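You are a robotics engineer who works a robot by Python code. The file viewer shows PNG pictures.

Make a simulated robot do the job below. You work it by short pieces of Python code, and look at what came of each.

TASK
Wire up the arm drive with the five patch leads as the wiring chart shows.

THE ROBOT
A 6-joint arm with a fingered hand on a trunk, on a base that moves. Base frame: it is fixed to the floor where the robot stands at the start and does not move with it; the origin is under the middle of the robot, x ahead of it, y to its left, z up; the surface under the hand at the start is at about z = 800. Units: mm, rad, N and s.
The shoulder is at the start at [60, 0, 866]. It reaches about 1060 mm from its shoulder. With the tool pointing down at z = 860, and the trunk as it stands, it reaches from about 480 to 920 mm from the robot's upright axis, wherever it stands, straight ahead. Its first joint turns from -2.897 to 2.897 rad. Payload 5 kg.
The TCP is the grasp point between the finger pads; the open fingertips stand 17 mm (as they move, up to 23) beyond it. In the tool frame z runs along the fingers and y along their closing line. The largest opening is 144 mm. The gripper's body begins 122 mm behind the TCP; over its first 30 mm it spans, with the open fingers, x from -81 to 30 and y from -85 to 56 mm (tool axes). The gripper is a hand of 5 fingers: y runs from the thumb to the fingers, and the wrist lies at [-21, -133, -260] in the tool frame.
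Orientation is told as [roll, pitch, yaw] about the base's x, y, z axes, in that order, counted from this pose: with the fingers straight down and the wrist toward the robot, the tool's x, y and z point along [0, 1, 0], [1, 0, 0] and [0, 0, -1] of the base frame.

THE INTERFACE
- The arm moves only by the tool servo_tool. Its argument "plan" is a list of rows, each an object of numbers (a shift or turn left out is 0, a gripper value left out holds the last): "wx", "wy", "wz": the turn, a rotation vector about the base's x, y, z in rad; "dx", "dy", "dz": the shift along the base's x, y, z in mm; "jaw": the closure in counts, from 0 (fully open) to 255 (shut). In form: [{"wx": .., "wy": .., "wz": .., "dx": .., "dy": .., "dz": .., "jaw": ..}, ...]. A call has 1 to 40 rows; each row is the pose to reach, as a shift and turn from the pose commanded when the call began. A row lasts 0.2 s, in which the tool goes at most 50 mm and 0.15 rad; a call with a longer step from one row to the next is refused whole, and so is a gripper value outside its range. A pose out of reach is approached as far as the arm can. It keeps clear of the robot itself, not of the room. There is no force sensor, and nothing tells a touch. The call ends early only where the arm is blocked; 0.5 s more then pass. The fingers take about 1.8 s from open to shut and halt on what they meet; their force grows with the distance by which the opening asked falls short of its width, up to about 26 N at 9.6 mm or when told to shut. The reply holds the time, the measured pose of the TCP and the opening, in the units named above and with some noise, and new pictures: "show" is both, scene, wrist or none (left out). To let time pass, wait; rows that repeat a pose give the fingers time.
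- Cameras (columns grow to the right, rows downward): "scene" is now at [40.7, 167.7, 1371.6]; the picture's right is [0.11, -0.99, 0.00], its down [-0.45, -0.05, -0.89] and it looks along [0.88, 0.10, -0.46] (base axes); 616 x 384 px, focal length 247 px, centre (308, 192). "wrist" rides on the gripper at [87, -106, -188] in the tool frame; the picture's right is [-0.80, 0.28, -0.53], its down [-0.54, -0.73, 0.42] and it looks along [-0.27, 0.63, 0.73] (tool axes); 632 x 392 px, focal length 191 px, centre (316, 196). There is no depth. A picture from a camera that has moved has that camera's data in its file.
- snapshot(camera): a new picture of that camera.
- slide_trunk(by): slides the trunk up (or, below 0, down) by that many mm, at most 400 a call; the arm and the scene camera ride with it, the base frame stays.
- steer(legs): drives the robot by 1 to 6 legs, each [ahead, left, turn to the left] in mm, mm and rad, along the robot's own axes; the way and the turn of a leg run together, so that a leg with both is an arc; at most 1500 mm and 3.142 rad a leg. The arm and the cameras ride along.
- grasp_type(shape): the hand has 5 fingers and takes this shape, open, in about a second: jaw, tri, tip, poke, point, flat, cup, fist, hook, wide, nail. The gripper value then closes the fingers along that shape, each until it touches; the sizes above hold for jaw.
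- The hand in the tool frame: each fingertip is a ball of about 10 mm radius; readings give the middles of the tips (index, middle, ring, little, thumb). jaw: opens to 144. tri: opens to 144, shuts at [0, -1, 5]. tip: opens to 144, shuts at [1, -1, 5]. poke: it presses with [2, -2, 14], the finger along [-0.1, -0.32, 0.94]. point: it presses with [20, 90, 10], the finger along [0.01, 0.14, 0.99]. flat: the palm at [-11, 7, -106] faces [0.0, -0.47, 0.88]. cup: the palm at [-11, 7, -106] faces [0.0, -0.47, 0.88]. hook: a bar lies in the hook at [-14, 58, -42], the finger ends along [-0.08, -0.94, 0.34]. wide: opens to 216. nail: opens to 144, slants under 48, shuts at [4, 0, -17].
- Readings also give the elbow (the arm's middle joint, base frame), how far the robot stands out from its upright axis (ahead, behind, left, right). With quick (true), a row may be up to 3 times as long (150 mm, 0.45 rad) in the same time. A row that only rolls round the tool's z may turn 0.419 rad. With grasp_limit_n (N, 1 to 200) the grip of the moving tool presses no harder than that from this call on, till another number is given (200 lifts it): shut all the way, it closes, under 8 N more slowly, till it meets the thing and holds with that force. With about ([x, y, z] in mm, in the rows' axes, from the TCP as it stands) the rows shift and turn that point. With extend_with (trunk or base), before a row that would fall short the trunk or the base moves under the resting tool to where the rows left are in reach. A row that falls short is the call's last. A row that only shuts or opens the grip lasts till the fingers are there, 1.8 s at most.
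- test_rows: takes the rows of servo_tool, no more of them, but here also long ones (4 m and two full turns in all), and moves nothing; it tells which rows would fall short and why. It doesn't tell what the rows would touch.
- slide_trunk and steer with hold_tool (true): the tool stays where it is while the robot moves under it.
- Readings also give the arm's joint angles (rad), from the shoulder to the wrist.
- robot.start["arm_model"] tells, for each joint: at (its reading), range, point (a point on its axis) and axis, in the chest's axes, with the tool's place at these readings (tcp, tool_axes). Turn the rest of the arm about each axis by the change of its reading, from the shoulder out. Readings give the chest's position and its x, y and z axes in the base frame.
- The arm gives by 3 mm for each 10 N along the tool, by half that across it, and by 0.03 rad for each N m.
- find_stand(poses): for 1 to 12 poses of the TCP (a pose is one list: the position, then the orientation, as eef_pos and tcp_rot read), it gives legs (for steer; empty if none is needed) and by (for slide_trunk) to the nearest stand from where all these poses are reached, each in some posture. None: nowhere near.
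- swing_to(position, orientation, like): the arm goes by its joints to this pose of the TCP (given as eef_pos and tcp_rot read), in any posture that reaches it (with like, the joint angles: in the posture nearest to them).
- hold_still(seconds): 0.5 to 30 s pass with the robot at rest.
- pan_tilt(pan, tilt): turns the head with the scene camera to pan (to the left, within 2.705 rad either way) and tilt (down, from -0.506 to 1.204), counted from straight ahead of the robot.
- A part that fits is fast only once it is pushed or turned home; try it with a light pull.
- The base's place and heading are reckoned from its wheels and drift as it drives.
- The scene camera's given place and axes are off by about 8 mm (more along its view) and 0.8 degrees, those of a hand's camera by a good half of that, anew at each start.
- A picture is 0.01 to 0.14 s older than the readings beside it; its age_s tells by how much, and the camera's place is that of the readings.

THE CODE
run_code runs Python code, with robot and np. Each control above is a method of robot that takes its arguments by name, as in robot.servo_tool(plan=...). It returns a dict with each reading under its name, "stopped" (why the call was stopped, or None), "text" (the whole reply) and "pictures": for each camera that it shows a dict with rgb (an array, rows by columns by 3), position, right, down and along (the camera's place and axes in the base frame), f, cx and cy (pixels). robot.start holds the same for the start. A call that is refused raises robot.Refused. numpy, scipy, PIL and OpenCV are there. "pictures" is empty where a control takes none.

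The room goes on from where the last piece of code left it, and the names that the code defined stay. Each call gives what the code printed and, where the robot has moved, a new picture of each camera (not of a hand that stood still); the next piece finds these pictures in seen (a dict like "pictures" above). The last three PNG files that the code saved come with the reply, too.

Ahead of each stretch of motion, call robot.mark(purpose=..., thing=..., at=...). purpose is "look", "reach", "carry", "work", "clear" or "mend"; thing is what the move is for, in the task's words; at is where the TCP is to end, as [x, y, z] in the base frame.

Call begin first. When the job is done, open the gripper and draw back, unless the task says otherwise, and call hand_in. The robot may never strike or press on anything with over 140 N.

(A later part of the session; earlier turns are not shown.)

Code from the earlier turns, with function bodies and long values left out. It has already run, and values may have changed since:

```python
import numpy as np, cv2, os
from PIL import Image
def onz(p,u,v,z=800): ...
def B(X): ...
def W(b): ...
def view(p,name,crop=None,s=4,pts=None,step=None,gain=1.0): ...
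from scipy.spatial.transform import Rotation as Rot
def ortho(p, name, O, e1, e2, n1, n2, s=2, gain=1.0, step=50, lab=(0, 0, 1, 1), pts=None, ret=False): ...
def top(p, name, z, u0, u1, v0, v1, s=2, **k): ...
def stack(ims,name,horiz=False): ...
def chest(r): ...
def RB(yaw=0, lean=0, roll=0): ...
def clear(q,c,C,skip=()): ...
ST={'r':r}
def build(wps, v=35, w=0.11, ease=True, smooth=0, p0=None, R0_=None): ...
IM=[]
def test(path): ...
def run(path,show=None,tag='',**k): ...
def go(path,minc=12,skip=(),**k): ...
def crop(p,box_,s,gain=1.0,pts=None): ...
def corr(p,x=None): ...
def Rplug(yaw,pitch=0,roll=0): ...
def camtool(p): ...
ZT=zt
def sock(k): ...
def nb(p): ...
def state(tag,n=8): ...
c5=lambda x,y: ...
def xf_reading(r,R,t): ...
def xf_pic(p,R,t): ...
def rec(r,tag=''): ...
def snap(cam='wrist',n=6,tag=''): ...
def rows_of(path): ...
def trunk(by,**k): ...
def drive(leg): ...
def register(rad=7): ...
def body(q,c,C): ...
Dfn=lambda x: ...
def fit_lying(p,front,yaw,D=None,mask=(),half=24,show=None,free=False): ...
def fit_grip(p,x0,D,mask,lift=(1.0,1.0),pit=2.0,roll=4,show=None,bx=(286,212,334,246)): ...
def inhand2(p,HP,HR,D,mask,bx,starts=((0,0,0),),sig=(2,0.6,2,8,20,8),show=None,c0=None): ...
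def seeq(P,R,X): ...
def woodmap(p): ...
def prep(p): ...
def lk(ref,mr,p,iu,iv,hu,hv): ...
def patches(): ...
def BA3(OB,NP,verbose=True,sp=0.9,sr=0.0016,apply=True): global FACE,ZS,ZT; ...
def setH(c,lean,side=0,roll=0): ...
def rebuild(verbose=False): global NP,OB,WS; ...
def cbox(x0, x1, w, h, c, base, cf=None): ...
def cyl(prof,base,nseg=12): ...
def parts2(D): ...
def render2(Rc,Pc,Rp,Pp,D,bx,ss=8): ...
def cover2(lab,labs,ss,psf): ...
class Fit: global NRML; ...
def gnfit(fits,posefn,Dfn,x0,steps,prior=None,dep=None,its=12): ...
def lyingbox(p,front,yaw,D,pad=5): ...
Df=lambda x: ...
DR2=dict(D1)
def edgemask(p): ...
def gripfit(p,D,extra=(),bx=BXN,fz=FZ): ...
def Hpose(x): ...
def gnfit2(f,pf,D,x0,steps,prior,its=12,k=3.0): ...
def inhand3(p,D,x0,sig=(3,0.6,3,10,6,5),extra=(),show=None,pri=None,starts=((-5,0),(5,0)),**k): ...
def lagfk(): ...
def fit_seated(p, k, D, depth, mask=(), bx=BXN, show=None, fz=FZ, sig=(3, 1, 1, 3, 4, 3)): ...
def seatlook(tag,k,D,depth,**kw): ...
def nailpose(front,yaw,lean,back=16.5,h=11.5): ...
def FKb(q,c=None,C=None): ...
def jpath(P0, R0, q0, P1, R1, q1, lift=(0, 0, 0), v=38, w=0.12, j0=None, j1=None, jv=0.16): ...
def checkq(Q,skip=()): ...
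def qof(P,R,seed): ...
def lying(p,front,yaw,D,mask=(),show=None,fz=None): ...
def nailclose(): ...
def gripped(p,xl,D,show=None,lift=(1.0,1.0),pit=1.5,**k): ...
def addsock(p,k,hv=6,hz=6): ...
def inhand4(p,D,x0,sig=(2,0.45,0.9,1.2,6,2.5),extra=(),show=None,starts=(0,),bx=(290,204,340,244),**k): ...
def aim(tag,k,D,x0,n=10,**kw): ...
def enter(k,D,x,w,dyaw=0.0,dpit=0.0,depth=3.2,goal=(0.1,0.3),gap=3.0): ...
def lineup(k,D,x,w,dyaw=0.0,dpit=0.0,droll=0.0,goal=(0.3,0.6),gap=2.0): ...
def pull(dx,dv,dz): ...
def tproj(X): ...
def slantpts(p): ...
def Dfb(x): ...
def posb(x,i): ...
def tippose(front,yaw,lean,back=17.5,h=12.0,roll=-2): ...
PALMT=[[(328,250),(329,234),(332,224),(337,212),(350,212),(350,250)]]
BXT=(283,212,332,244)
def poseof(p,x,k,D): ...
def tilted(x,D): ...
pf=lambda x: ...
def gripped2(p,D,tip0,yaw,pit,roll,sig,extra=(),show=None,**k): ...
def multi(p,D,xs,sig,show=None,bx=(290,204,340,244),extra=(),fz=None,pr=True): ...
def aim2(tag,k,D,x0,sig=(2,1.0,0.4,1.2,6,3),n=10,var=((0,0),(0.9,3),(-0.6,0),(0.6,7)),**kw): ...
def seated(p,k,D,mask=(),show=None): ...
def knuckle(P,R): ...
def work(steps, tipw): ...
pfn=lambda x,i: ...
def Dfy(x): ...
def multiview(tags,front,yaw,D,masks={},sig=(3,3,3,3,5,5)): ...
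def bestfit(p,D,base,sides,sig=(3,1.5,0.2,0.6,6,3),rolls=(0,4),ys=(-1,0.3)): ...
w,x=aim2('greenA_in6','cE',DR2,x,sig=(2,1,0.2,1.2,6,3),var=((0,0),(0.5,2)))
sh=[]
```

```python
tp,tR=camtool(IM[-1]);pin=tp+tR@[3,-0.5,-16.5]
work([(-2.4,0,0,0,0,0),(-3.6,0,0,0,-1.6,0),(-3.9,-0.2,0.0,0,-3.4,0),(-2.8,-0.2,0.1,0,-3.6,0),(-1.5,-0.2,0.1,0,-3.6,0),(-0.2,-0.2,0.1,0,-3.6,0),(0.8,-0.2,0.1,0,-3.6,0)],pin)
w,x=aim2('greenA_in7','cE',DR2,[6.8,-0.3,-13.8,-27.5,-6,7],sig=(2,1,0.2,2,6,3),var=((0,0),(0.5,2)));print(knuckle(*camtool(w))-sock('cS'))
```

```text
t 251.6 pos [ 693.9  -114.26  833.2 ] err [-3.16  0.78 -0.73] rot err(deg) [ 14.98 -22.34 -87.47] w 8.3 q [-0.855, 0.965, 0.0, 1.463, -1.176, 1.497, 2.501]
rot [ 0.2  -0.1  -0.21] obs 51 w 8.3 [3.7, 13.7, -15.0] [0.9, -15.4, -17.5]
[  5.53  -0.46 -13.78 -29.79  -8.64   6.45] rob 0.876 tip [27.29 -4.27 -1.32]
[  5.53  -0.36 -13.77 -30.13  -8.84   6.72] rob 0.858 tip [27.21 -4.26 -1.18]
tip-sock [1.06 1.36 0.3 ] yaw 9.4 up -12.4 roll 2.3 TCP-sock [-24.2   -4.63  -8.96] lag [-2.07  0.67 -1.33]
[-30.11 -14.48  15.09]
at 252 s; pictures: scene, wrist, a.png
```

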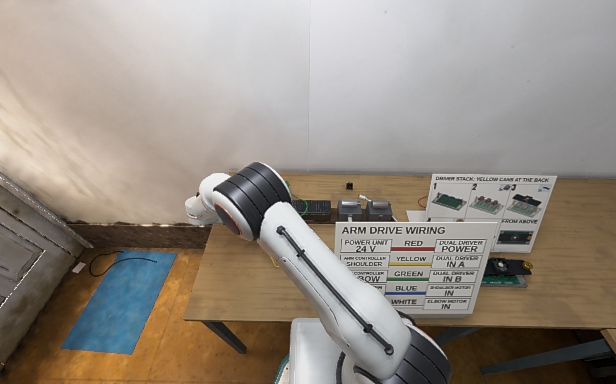

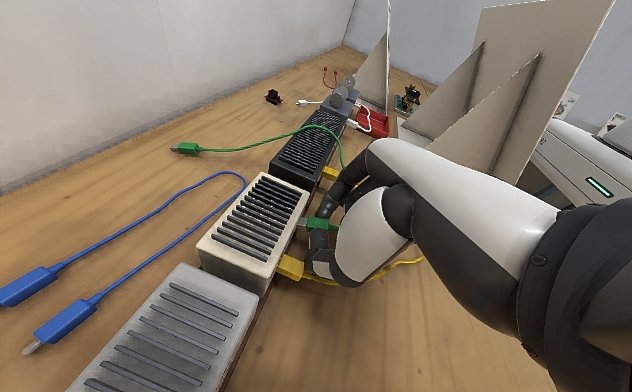

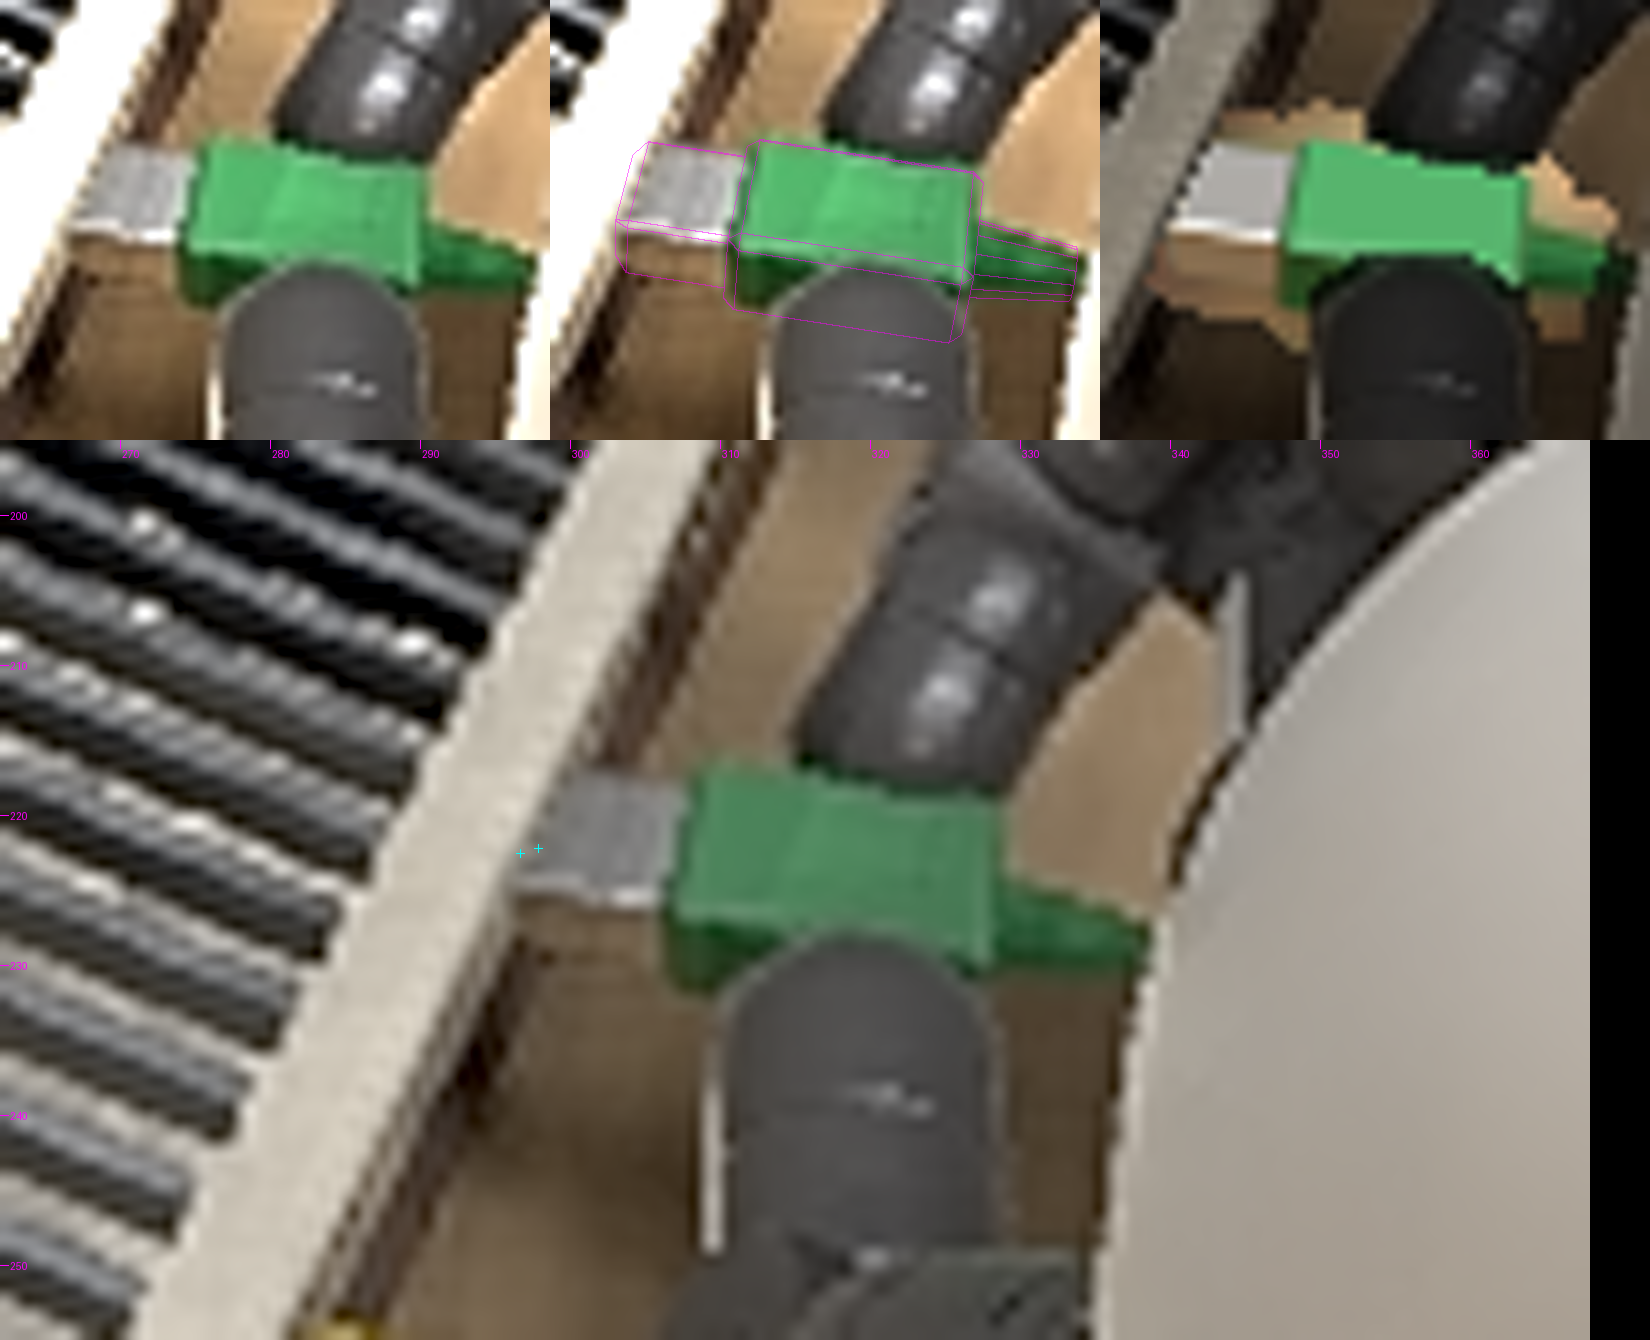

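```python
def tipview(p,k,z=4.2):
    X=sock(k);return ortho(p,None,X+[8,16,z],[0,-1,0],[-1,0,0],32,44,11,gain=1.3,step=5,lab=(16,8,-1,-1),pts=[(-6.8,0),(6.8,0)])
L_=[(IM[69],'INA'),(IM[73],'INA'),(IM[88],'cS'),(IM[91],'cS'),(IM[92],'cS')]+[([p for p in IM if p['tag']==t][0],'cE') for t in('greenA_in1','greenA_in2','greenA_in3','greenA_in6','greenA_in7')]
ims=[tipview(*a) for a in L_]
stack([Image.fromarray(np.hstack([np.array(a) for a in ims[i:i+5]])) for i in (0,5)],'a.png')
print([np.round(corr(p)['Pb']-sock(k)).tolist() for p,k in L_])
```

```text
[[31.0, 119.0, 193.0], [-34.0, 123.0, 199.0], [-5.0, 131.0, 191.0], [-12.0, 126.0, 196.0], [-6.0, 125.0, 196.0], [13.0, 135.0, 213.0], [14.0, 134.0, 213.0], [7.0, 127.0, 194.0], [2.0, 138.0, 188.0], [-7.0, 137.0, 190.0]]
at 252 s; pictures: a.png
```

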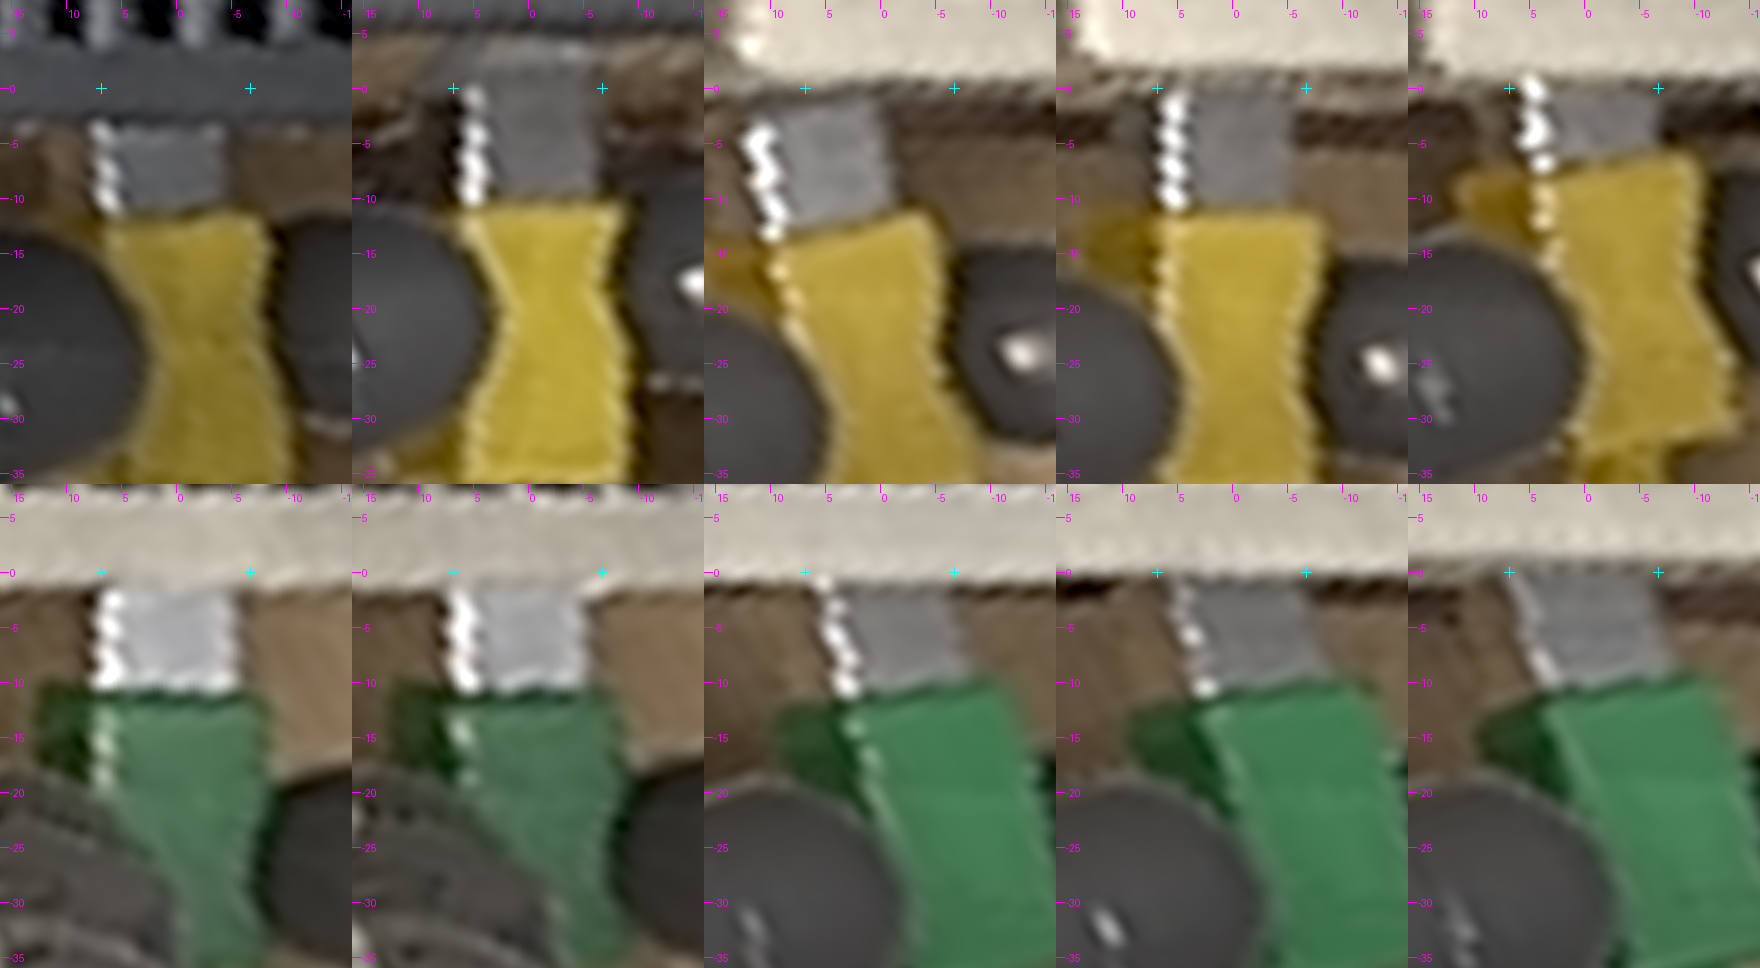

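```python
xh=np.array([6.2,-0.4,-13.8,-29.5,-6,6.5]);HP,HR=Hpose(xh)
for fr,yw in (((605,-150),116),((615,-145),116),((625,-142),114),((632,-140),118)):
    Rp=Rplug(yw,13,1.0);Rt=Rp@HR.T;tip=np.r_[np.array(fr)+12*Rp[:2,0],ZT+4.4];Pt=tip-Rt@(HP+HR[:,0]*DR2['nl'])
    qq=qof(Pt,Rt,[-0.39,0.63,0,2.37,-0.32,-0.66,0.72]);ft=np.array(ST['r']['fingertips'])
    print(fr,Pt,qq,clear(qq,*chest(ST['r']))[:2],'tips h',[(Pt+Rt@ft[k])[2]-ZT for k in(0,4)])
top([p for p in IM if p['tag']=='greenA_lift2'][0],'a.png',806,500,730,-20,-260,s=4,gain=1.3)
```

```text
(605, -150) [ 613.39 -162.68  795.02] [-0.34  0.68  0.    2.37 -0.17 -0.84  0.69] [(-13, 'chart', 'fore'), (37, 'dev', 'hand')] tips h [np.float64(12.158888833805577), np.float64(10.329802010221215)]
(615, -145) [ 623.39 -157.68  795.02] [-0.35  0.68  0.    2.34 -0.18 -0.82  0.69] [(-9, 'chart', 'fore'), (27, 'dev', 'hand')] tips h [np.float64(12.158888833805577), np.float64(10.329802010221215)]
(625, -142) [ 632.94 -154.96  795.02] [-0.36  0.69  0.    2.32 -0.14 -0.8   0.68] [(-3, 'chart', 'fore'), (20, 'dev', 'hand')] tips h [np.float64(12.158888833805577), np.float64(10.329802010221215)]
(632, -140) [ 640.83 -152.38  795.02] [-0.33  0.7   0.    2.28 -0.28 -0.77  0.72] [(-10, 'chart', 'fore'), (8, 'dev', 'hand')] tips h [np.float64(12.158888833805577), np.float64(10.329802010221215)]
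at 252 s; pictures: a.png
```

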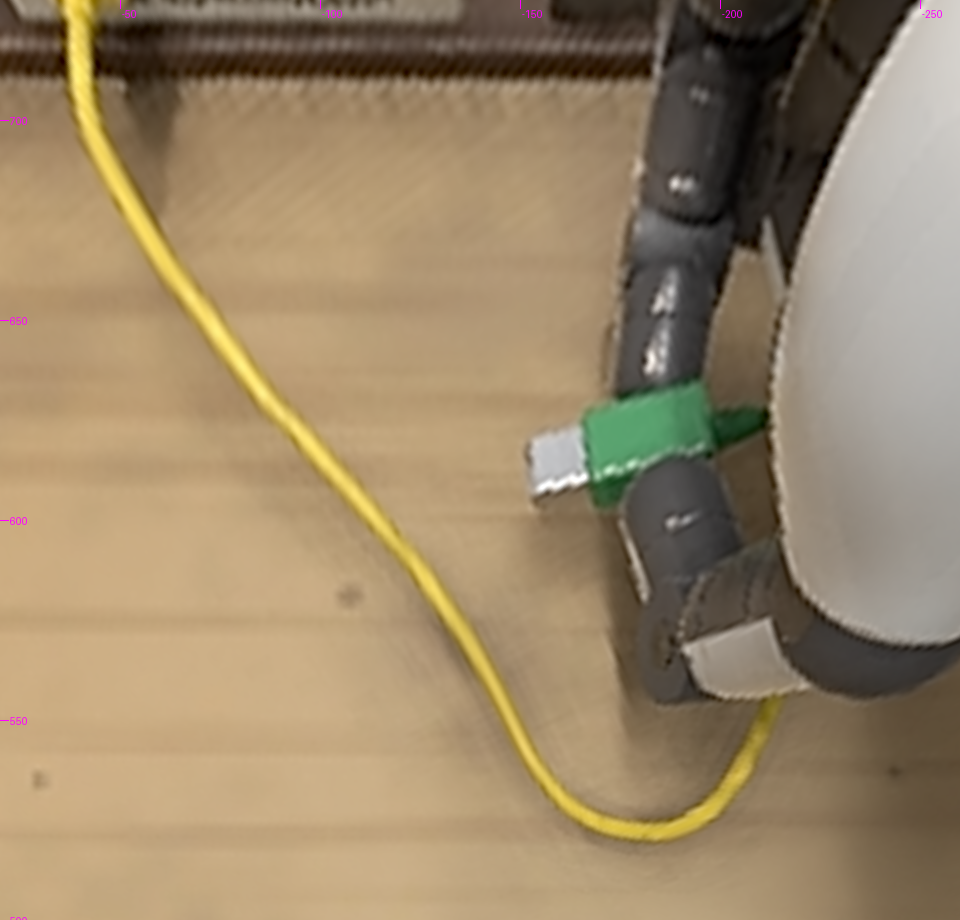

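```python
for Rt,tipxy in ((RB(104,-12,0),(603,-136)),(RB(106,-13,0),(612,-130)),(RB(108,-12,0),(612,-130))):
    Pt=np.r_[tipxy,ZT+4.8]-Rt@(HP+HR[:,0]*DR2['nl']);Rp=Rt@HR
    qq=qof(Pt,Rt,[-0.39,0.63,0,2.37,-0.32,-0.66,0.72])
    print(Pt,qq,clear(qq,*chest(ST['r']))[:2],'tips h',[round((Pt+Rt@ft[k])[2]-ZT,1) for k in(0,4)],Rot.from_matrix(Rp).as_euler('ZYX',degrees=True))
```

```text
[ 612.56 -161.71  797.38] [-0.46  0.6   0.    2.35  0.08 -0.56  0.5 ] [(30, 'chart', 'fore'), (33, 'dev', 'hand')] tips h [np.float64(13.0), np.float64(14.9)] [110.29  17.4    8.39]
[ 622.41 -155.24  796.9 ] [-0.44  0.62  0.    2.31 -0.04 -0.54  0.57] [(23, 'dev', 'hand'), (26, 'chart', 'fore')] tips h [np.float64(12.6), np.float64(14.4)] [112.26  16.41   8.27]
[ 623.33 -154.98  797.38] [-0.43  0.62  0.    2.3  -0.07 -0.53  0.55] [(23, 'dev', 'hand'), (26, 'chart', 'fore')] tips h [np.float64(13.0), np.float64(14.9)] [114.29  17.4    8.39]
at 252 s; pictures: none, as the robot has not moved
```

```python
Rt=RB(106,-13,0);Pt=np.r_[606,-133,ZT+4.8]-Rt@(HP+HR[:,0]*DR2['nl'])+[0,0,0.3]
out=build([(ST['p']+[-8,0,0.5],ST['R'],255,4),(ST['p']+[-18,-2,5],ST['R'],255,8)],ease=False)
qa=qof(out[-1][0],ST['R'],ST['r']['joint angles']);P1=Pt+[0,0,20];qb=qof(P1,Rt,[-0.44,0.62,0,2.31,-0.04,-0.54,0.57])
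rows,Q=jpath(out[-1][0],ST['R'],qa,P1,Rt,qb,lift=(-20,14,22));checkq(Q)
dn=[(Pt+[0,0,z],Rt,255) for z in(11,4,0)];t=test(out+rows+dn);print(t[:25])
robot.mark(purpose='mend',thing='green lead: set the plug down to grip it anew',at=W(Pt).tolist())
if t.startswith('every'):
    run(out+rows+dn);run([(Pt,Rt,200)])
    w=snap('wrist',8,'greenA_put');rebuild();view(w,'a.png',(280,190,360,260),15,gain=1.3)
```

```text
18 rows; out of range False {'dev': (15, 'hand', 11), 'chart': (25, 'fore', 17)}
every row is in reach
fin
t 257.0 pos [ 614.59 -157.16  797.2 ] err [-1.82  1.08 -0.  ] rot err(deg) [ 11.11   9.14 -90.24] w 8.2 q [-0.442, 0.611, 0.0, 2.33, -0.024, -0.559, 0.567]
t 258.3 pos [ 615.02 -158.85  796.6 ] err [-1.39 -0.62 -0.6 ] rot err(deg) [ 11.18   9.03 -90.63] w 32.3 q [-0.445, 0.611, 0.0, 2.334, -0.01, -0.564, 0.562]
at 259 s; pictures: scene, wrist, a.png
```

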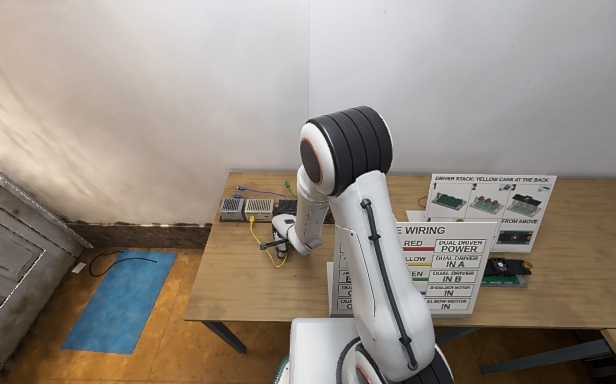

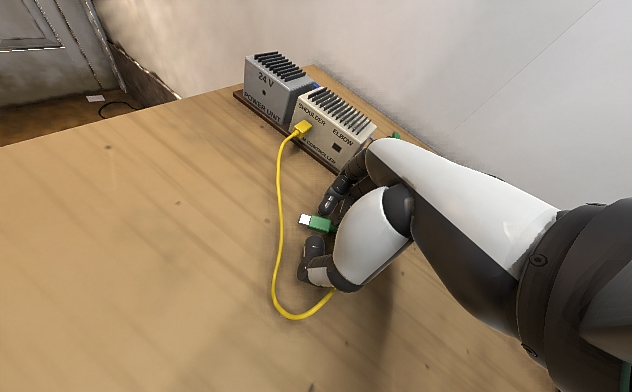

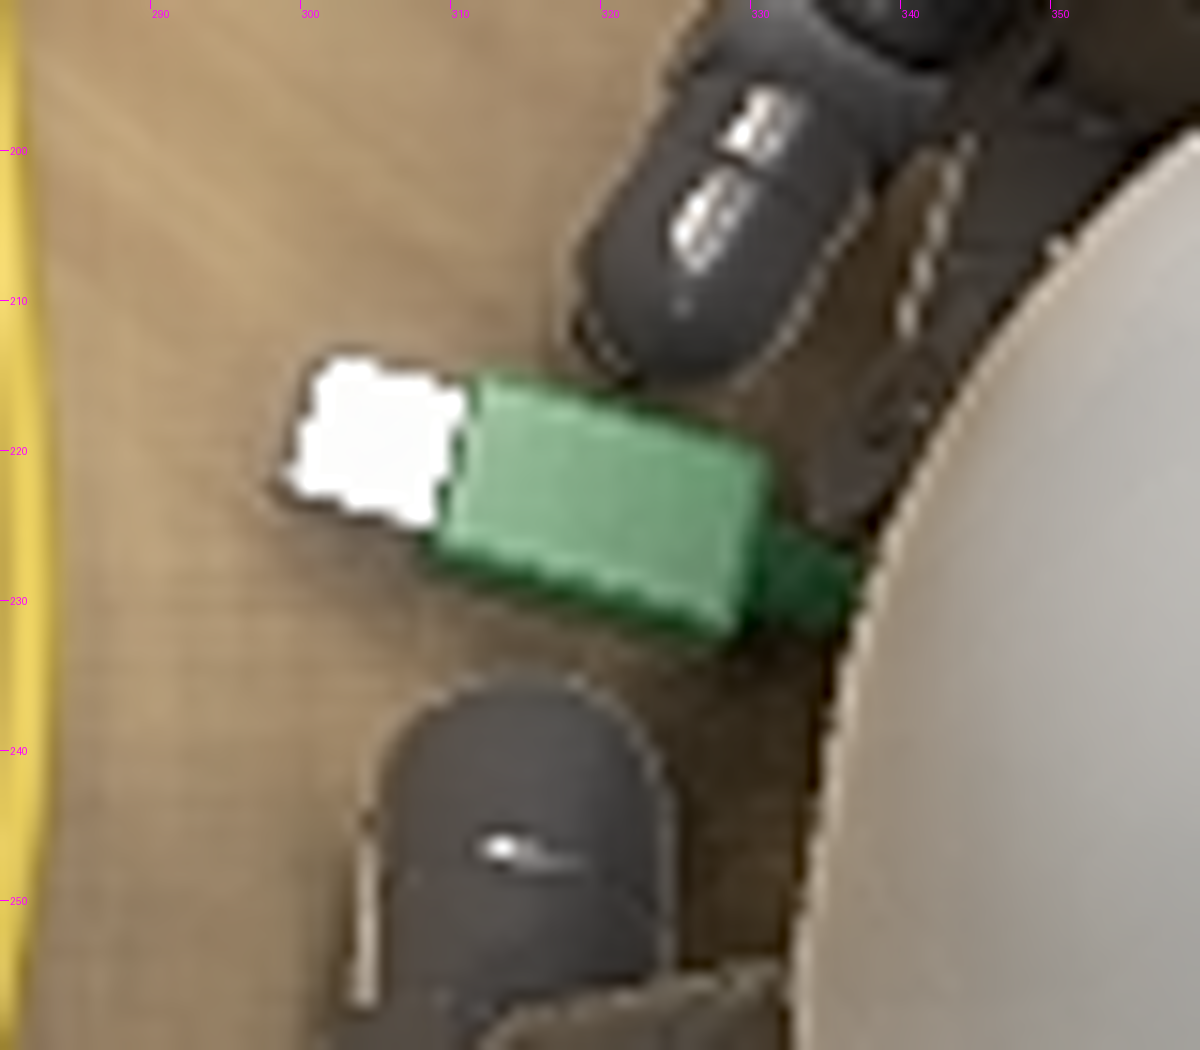

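```python
wput=w;Ph=Pt+[-12,4,50]
path=build([(Pt+[0,0,18],Rt,190,10),(Ph,RB(106,-10),60,16)],ease=False)
if go(path,minc=15):
    r=rec(robot.grasp_type(shape='tip'));ST['r']=r;ST['jaw']=0
    w=snap('wrist',8,'greenA_hover3');rebuild();tp,tR=camtool(w);print('BA-cmd',tp-ST['p'])
    q=corr(wput);t0=B(onz(q,310,220,811));print(t0)
    f1=gripfit(wput,DR2,(),(292,206,340,244),[[(316,200),(316.5,213),(321,217),(327,217),(336,210),(336,200)],[(304,250),(306,239),(311,234),(318,234),(324,237),(328,244),(328,250)]])
    f2=Fit(w['rgb'],lyingbox(w,t0,112,DR2,7),(),1.0,8,(0.35,0.2));qs=[q,corr(w)];sh=[]
    pfn=lambda x,i:(qs[i]['Rb'],qs[i]['Pb'],Rplug(x[3],x[4],x[5]),x[:3])
    for pit,rl in((12,-15),(20,-20)):
        x0=np.array([t0[0]+2,t0[1],807.5,112,pit,rl]);xl,Cv=gnfit([f1,f2],pfn,lambda x:DR2,x0,[.25,.25,.25,1,1,2],(x0,[4,4,1.5,6,6,8]),its=16);print(xl,f1.rob,f2.rob)
        sh+=[f1.show(pfn(xl,0),DR2,9),f2.show(pfn(xl,1),DR2,9)]
    stack(sh,'a.png')
```

```text
rows 7 maxdq 0.04 qend [-0.5   0.44  0.    2.39  0.11 -0.41  0.38] bad [] {'chart': (25, 'fore', 0), 'dev': (29, 'hand', 0)}
t 260.8 pos [ 602.07 -152.85  847.2 ] err [-2.34  1.38 -0.  ] rot err(deg) [ 12.68   4.55 -90.45] w 99.4 q [-0.504, 0.433, 0.0, 2.396, 0.106, -0.414, 0.394]
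BA-cmd [-0.97 -0.1  -0.23]
[ 614.2 -144.8  811. ]
[ 619.78 -145.11  801.03  110.28   15.83  -21.88] 1.3658439649574532 2.352131709033676
[ 619.56 -145.36  801.57  108.74   21.93  -20.77] 1.4455441422184039 2.3103070824896763
at 262 s; pictures: scene, wrist, a.png
```

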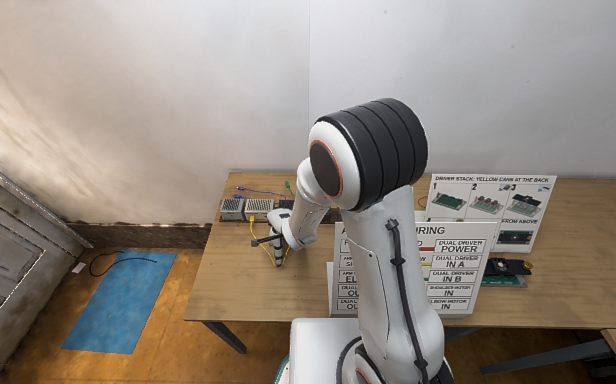

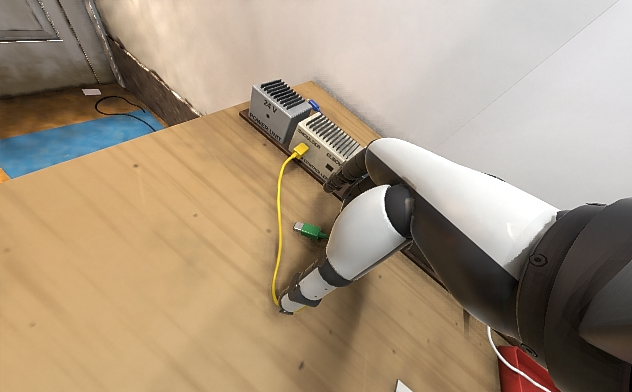

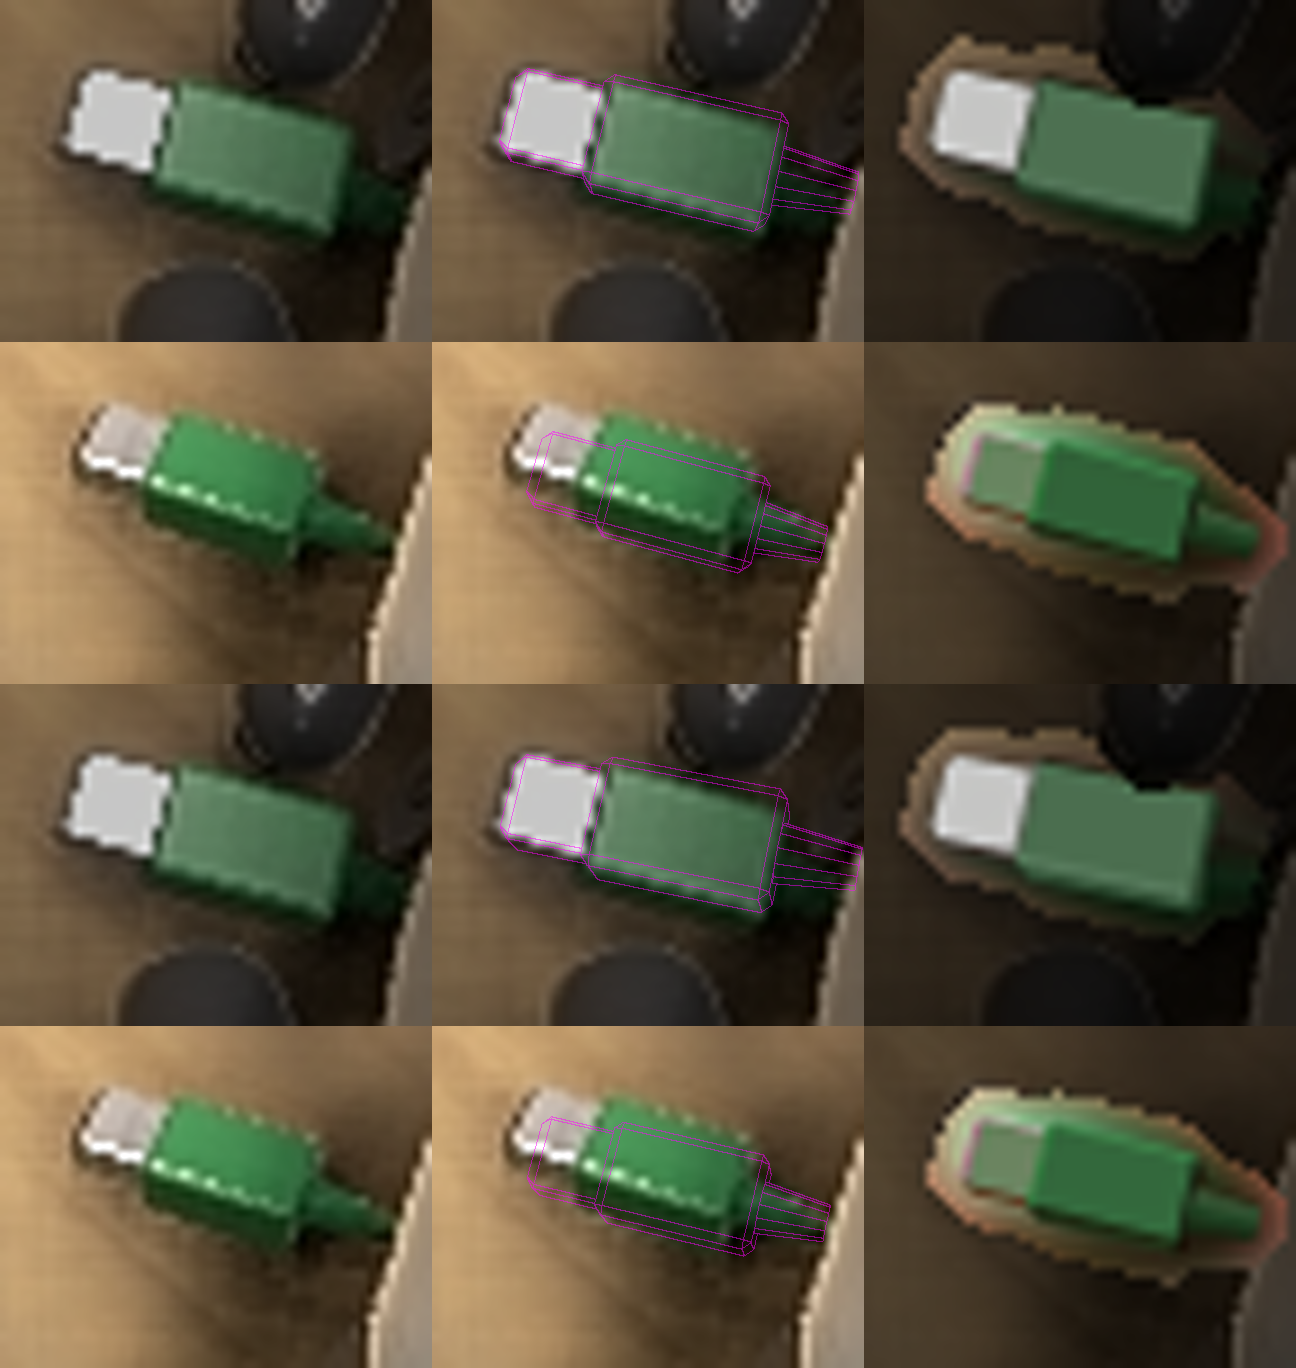

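```python
def tiltfit(p,front,yaw,D,starts=((0,0),(8,0),(8,-12)),mask=(),show=None):
    q=corr(p);f=Fit(p['rgb'],lyingbox(p,front,yaw,D,6),mask,1.0,8,(0.35,0.2));out=[]
    def tl(x):
        R=Rplug(x[2],x[3],x[4]);c=[[a,b*(D['W']/2-.4),d*(D['H']/2-.4)] for a in(-0.6,-D['L']+0.6) for b in(-1,1) for d in(-1,1)]
        c+=[[D['nl']-1,b*D.get('nw',0)/2,-(D['nh']/2 if 'nh' in D else D['nr'])] for b in(-1,1)];c=np.array(c)@R.T
        return R,np.array([x[0],x[1],ZT+D.get('dz',-0.6)+0.4-c[:,2].min()])
    pf=lambda x:(q['Rb'],q['Pb'],*tl(x))
    for pit,rl in starts:
        x0=np.array([front[0],front[1],yaw,pit,rl],float);x,Cv,_=gnfit2(f,pf,D,x0,[.3,.3,1,1,2],(x0,[6,6,10,8,10]),its=12);print(x,'z %.1f'%(tl(x)[1][2]-ZT),'rob %.3f'%f.rob);out.append((f.rob,x,tl(x)[1]))
    out.sort(key=lambda a:a[0]);_,x,P=out[0]
    if show is not None: f.setup(pf(x),D);show.append(f.show(pf(x),D,12))
    return np.r_[P,x[2:]]
t0=B(onz(corr(w),305,229,812));print(t0)
sh=[];xl=tiltfit(w,t0+[2,0,0],112,DR2,show=sh);stack(sh,'a.png');print(xl)
```

```text
[ 616.64 -143.57  812.  ]
[ 615.48 -141.7   119.45  -10.99   -8.59] z 11.6 rob 1.438
[ 618.3  -141.08  113.99    2.54    1.55] z 6.0 rob 1.348
[ 617.87 -141.24  113.4     0.38   -7.6 ] z 6.7 rob 1.362
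[ 618.3  -141.08  805.79  113.99    2.54    1.55]
at 262 s; pictures: a.png
```

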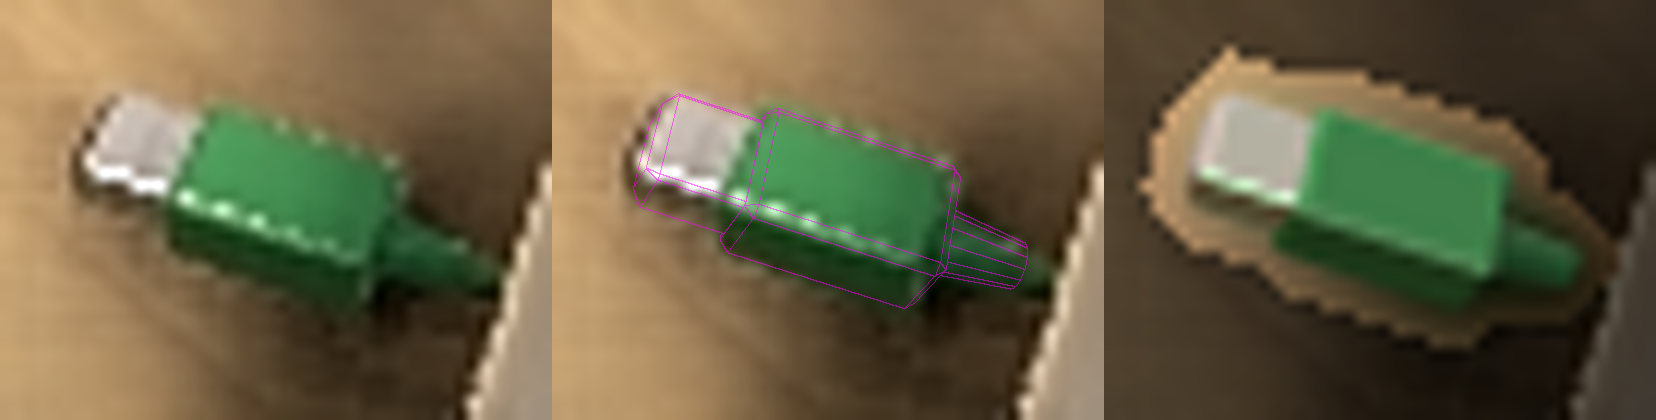

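```python
sh=[];xl=tiltfit(w,(617,-138.3),112,DR2,starts=((0,0),(6,0),(10,-5)),show=sh);stack(sh,'a.png');print(xl)
```

```text
[ 617.55 -139.25  109.44    9.25    2.23] z 6.2 rob 1.152
[ 617.28 -139.5   107.8    12.47    2.44] z 6.8 rob 1.138
[ 616.79 -140.09  103.23   21.34    0.6 ] z 8.1 rob 1.103
[ 616.79 -140.09  807.88  103.23   21.34    0.6 ]
at 262 s; pictures: a.png
```

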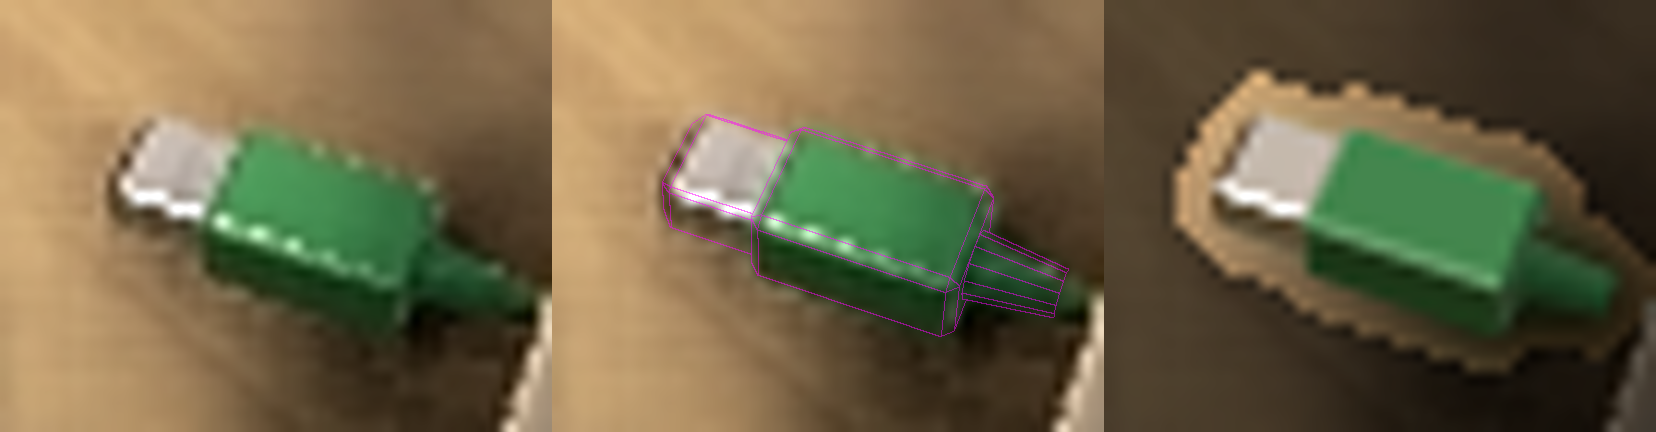

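```python
whov=w;pin=np.array([621.2,-156.0,ZT+13.6]);Rg=RB(105,1,-2);Pg=pin-Rg@[1.6,-0.3,4.9];Pc_=Pg+[0.7,0,0.3]
robot.mark(purpose='reach',thing='green lead, first plug',at=W(Pg).tolist())
path=build([(Pc_+[-4,1,23],RB(105,-3,-1),160),(Pc_+[0,0,15],Rg,198),(Pc_+[0,0,5],Rg,200,7),(Pc_,Rg,200,4)],ease=False)
if go(path,minc=15):
    w=snap('wrist',8,'greenA_down3');rebuild();tp,tR=camtool(w);ft=np.array(ST['r']['fingertips']);print('BA-cmd',tp-ST['p'],ft[[0,4]])
    PALM=PALMT+[[(296,252),(299,242),(304,238.5),(312,237.5),(318,239),(331,238),(331,252)]]
    f1=Fit(whov['rgb'],lyingbox(whov,xl,xl[3],DR2,6),(),1.0,8,(0.35,0.2));f2=gripfit(w,DR2,(),BXT,[[(308,208),(308.5,220),(312,224.5),(318,225.5),(324,222),(331,212),(331,205),(312,205)]]);qs=[corr(whov),corr(w)];sh=[]
    for x0 in(xl,np.array([617.3,-139.5,806.6,107.8,12.5,2.4])):
        xx,Cv=gnfit([f1,f2],pfn,lambda x:DR2,x0,[.25,.25,.25,1,1,2],(x0,[4,4,1.5,6,8,8]),its=16);print(xx,f1.rob,f2.rob);sh+=[f1.show(pfn(xx,0),DR2,9),f2.show(pfn(xx,1),DR2,9)]
        Rp=Rplug(*xx[3:]);print('  index',Rp.T@(tp+tR@ft[0]-xx[:3]),'thumb',Rp.T@(tp+tR@ft[4]-xx[:3]),'tip h',(xx[:3]+Rp[:,0]*DR2['nl'])[2]-ZT)
    stack(sh,'a.png')
```

```text
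rows 10 maxdq 0.15 qend [-0.61  0.54  0.    2.31  0.73 -0.49 -0.16] bad [] {'chart': (43, 'wrist', 0), 'dev': (34, 'hand', 9)}
t 264.6 pos [ 620.39 -156.3   816.4 ] err [-2.03  1.13 -2.22] rot err(deg) [ 20.13 -11.43 -88.4 ] w 29.5 q [-0.613, 0.541, 0.0, 2.32, 0.707, -0.496, -0.138]
BA-cmd [-0.52 -0.23 -1.41] [[  2.6  14.7   2.9]
 [  1.4 -18.7   1.8]]
[ 616.2  -140.11  809.04  101.16   24.53    0.36] 1.0886476092039679 1.0797878593034838
  index [-15.82 -16.79  -0.79] thumb [-18.94  16.47  -2.46] tip h 4.063898353348236
[ 616.91 -140.05  807.8   102.67   21.81    0.75] 1.1015651581267527 1.0772132363341707
  index [-16.61 -15.67   1.08] thumb [-18.98  17.66  -0.34] tip h 3.3684359652246485
at 265 s; pictures: scene, wrist, a.png
```

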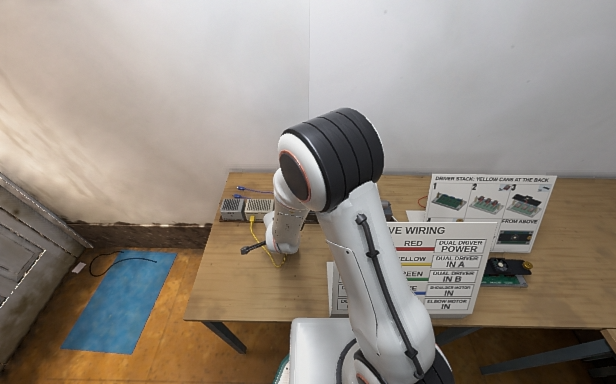

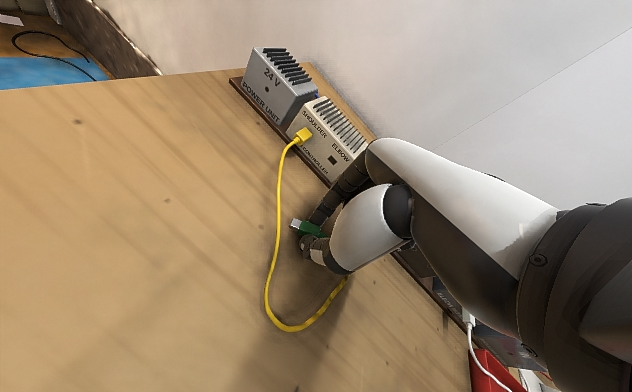

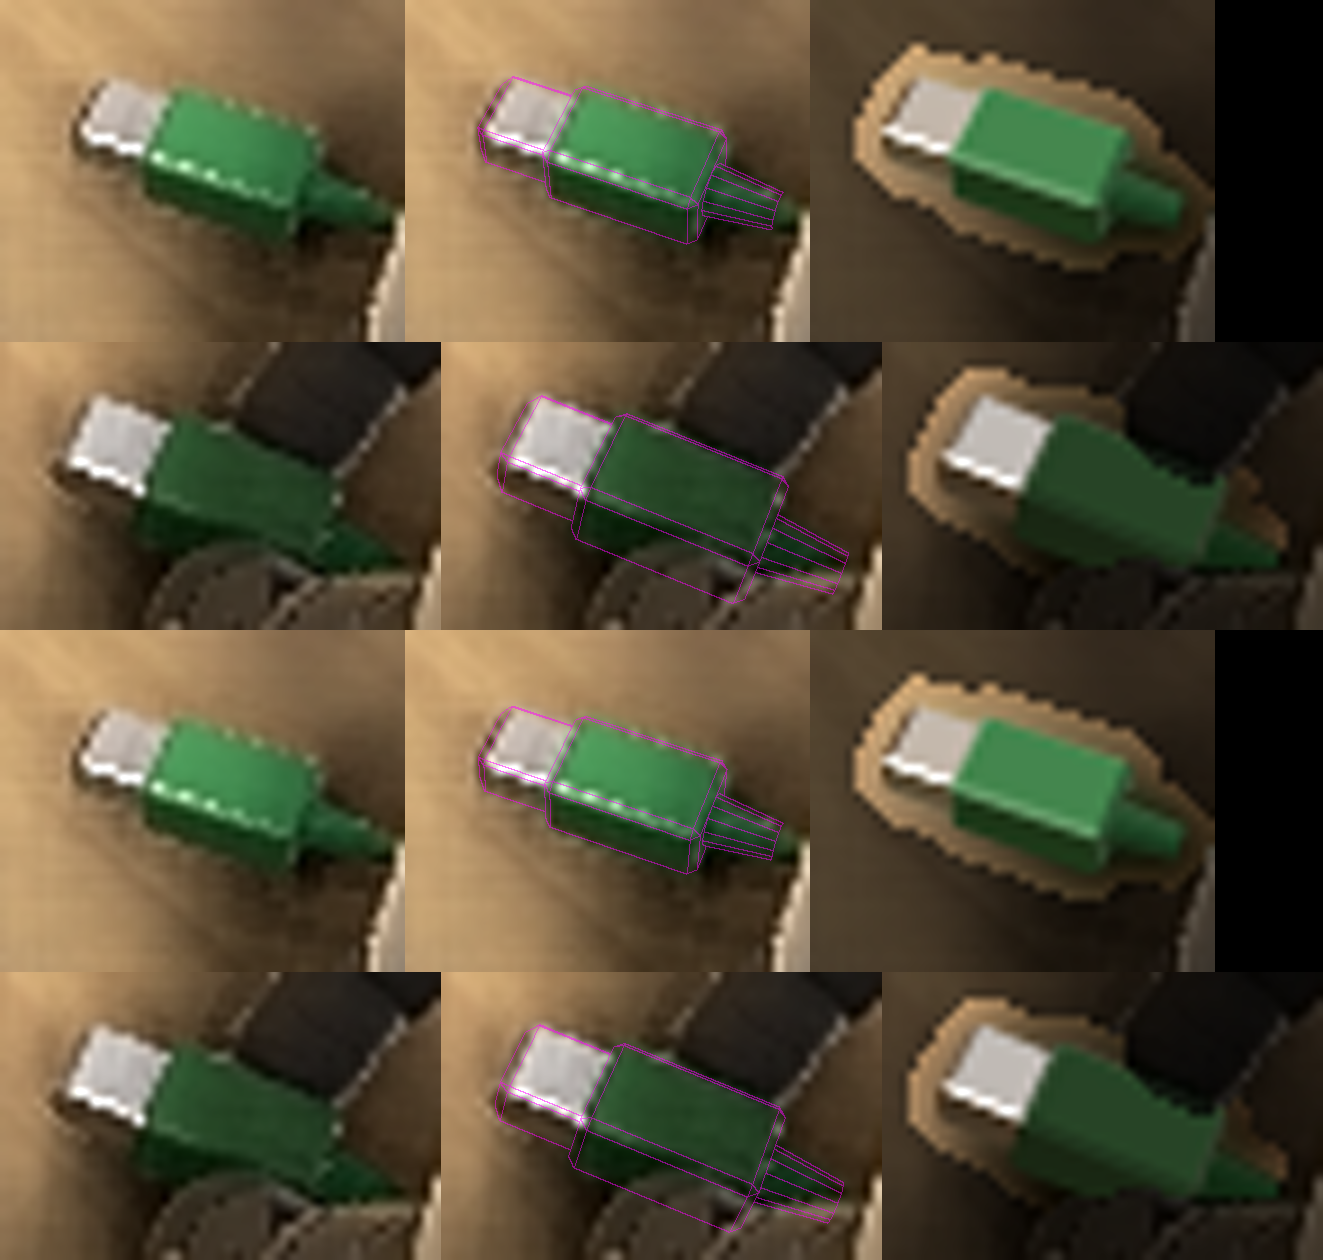

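```python
p=ST['p']+[0,0,0.3];run([(p,ST['R'],255)],grasp_limit_n=6);run([(p,ST['R'],255)]*2,grasp_limit_n=200)
w=snap('wrist',10,'greenA_grip3');rebuild();view(w,'b.png',(280,205,345,255),20,gain=1.5);print(ST['r']['fingertips'][0],ST['r']['fingertips'][4])
```

```text
t 265.7 pos [ 620.32 -156.23  816.6 ] err [-2.1   1.2  -2.32] rot err(deg) [ 20.13 -11.43 -88.4 ] w 23.7 q [-0.613, 0.539, 0.0, 2.32, 0.707, -0.499, -0.134]
t 266.6 pos [ 620.39 -156.16  816.5 ] err [-2.03  1.27 -2.42] rot err(deg) [ 20.13 -11.43 -88.4 ] w 18.8 q [-0.613, 0.541, 0.0, 2.32, 0.707, -0.499, -0.134]
[4.0, 13.7, 4.2] [-0.4, -15.8, 3.2]
at 267 s; pictures: scene, wrist, b.png
```

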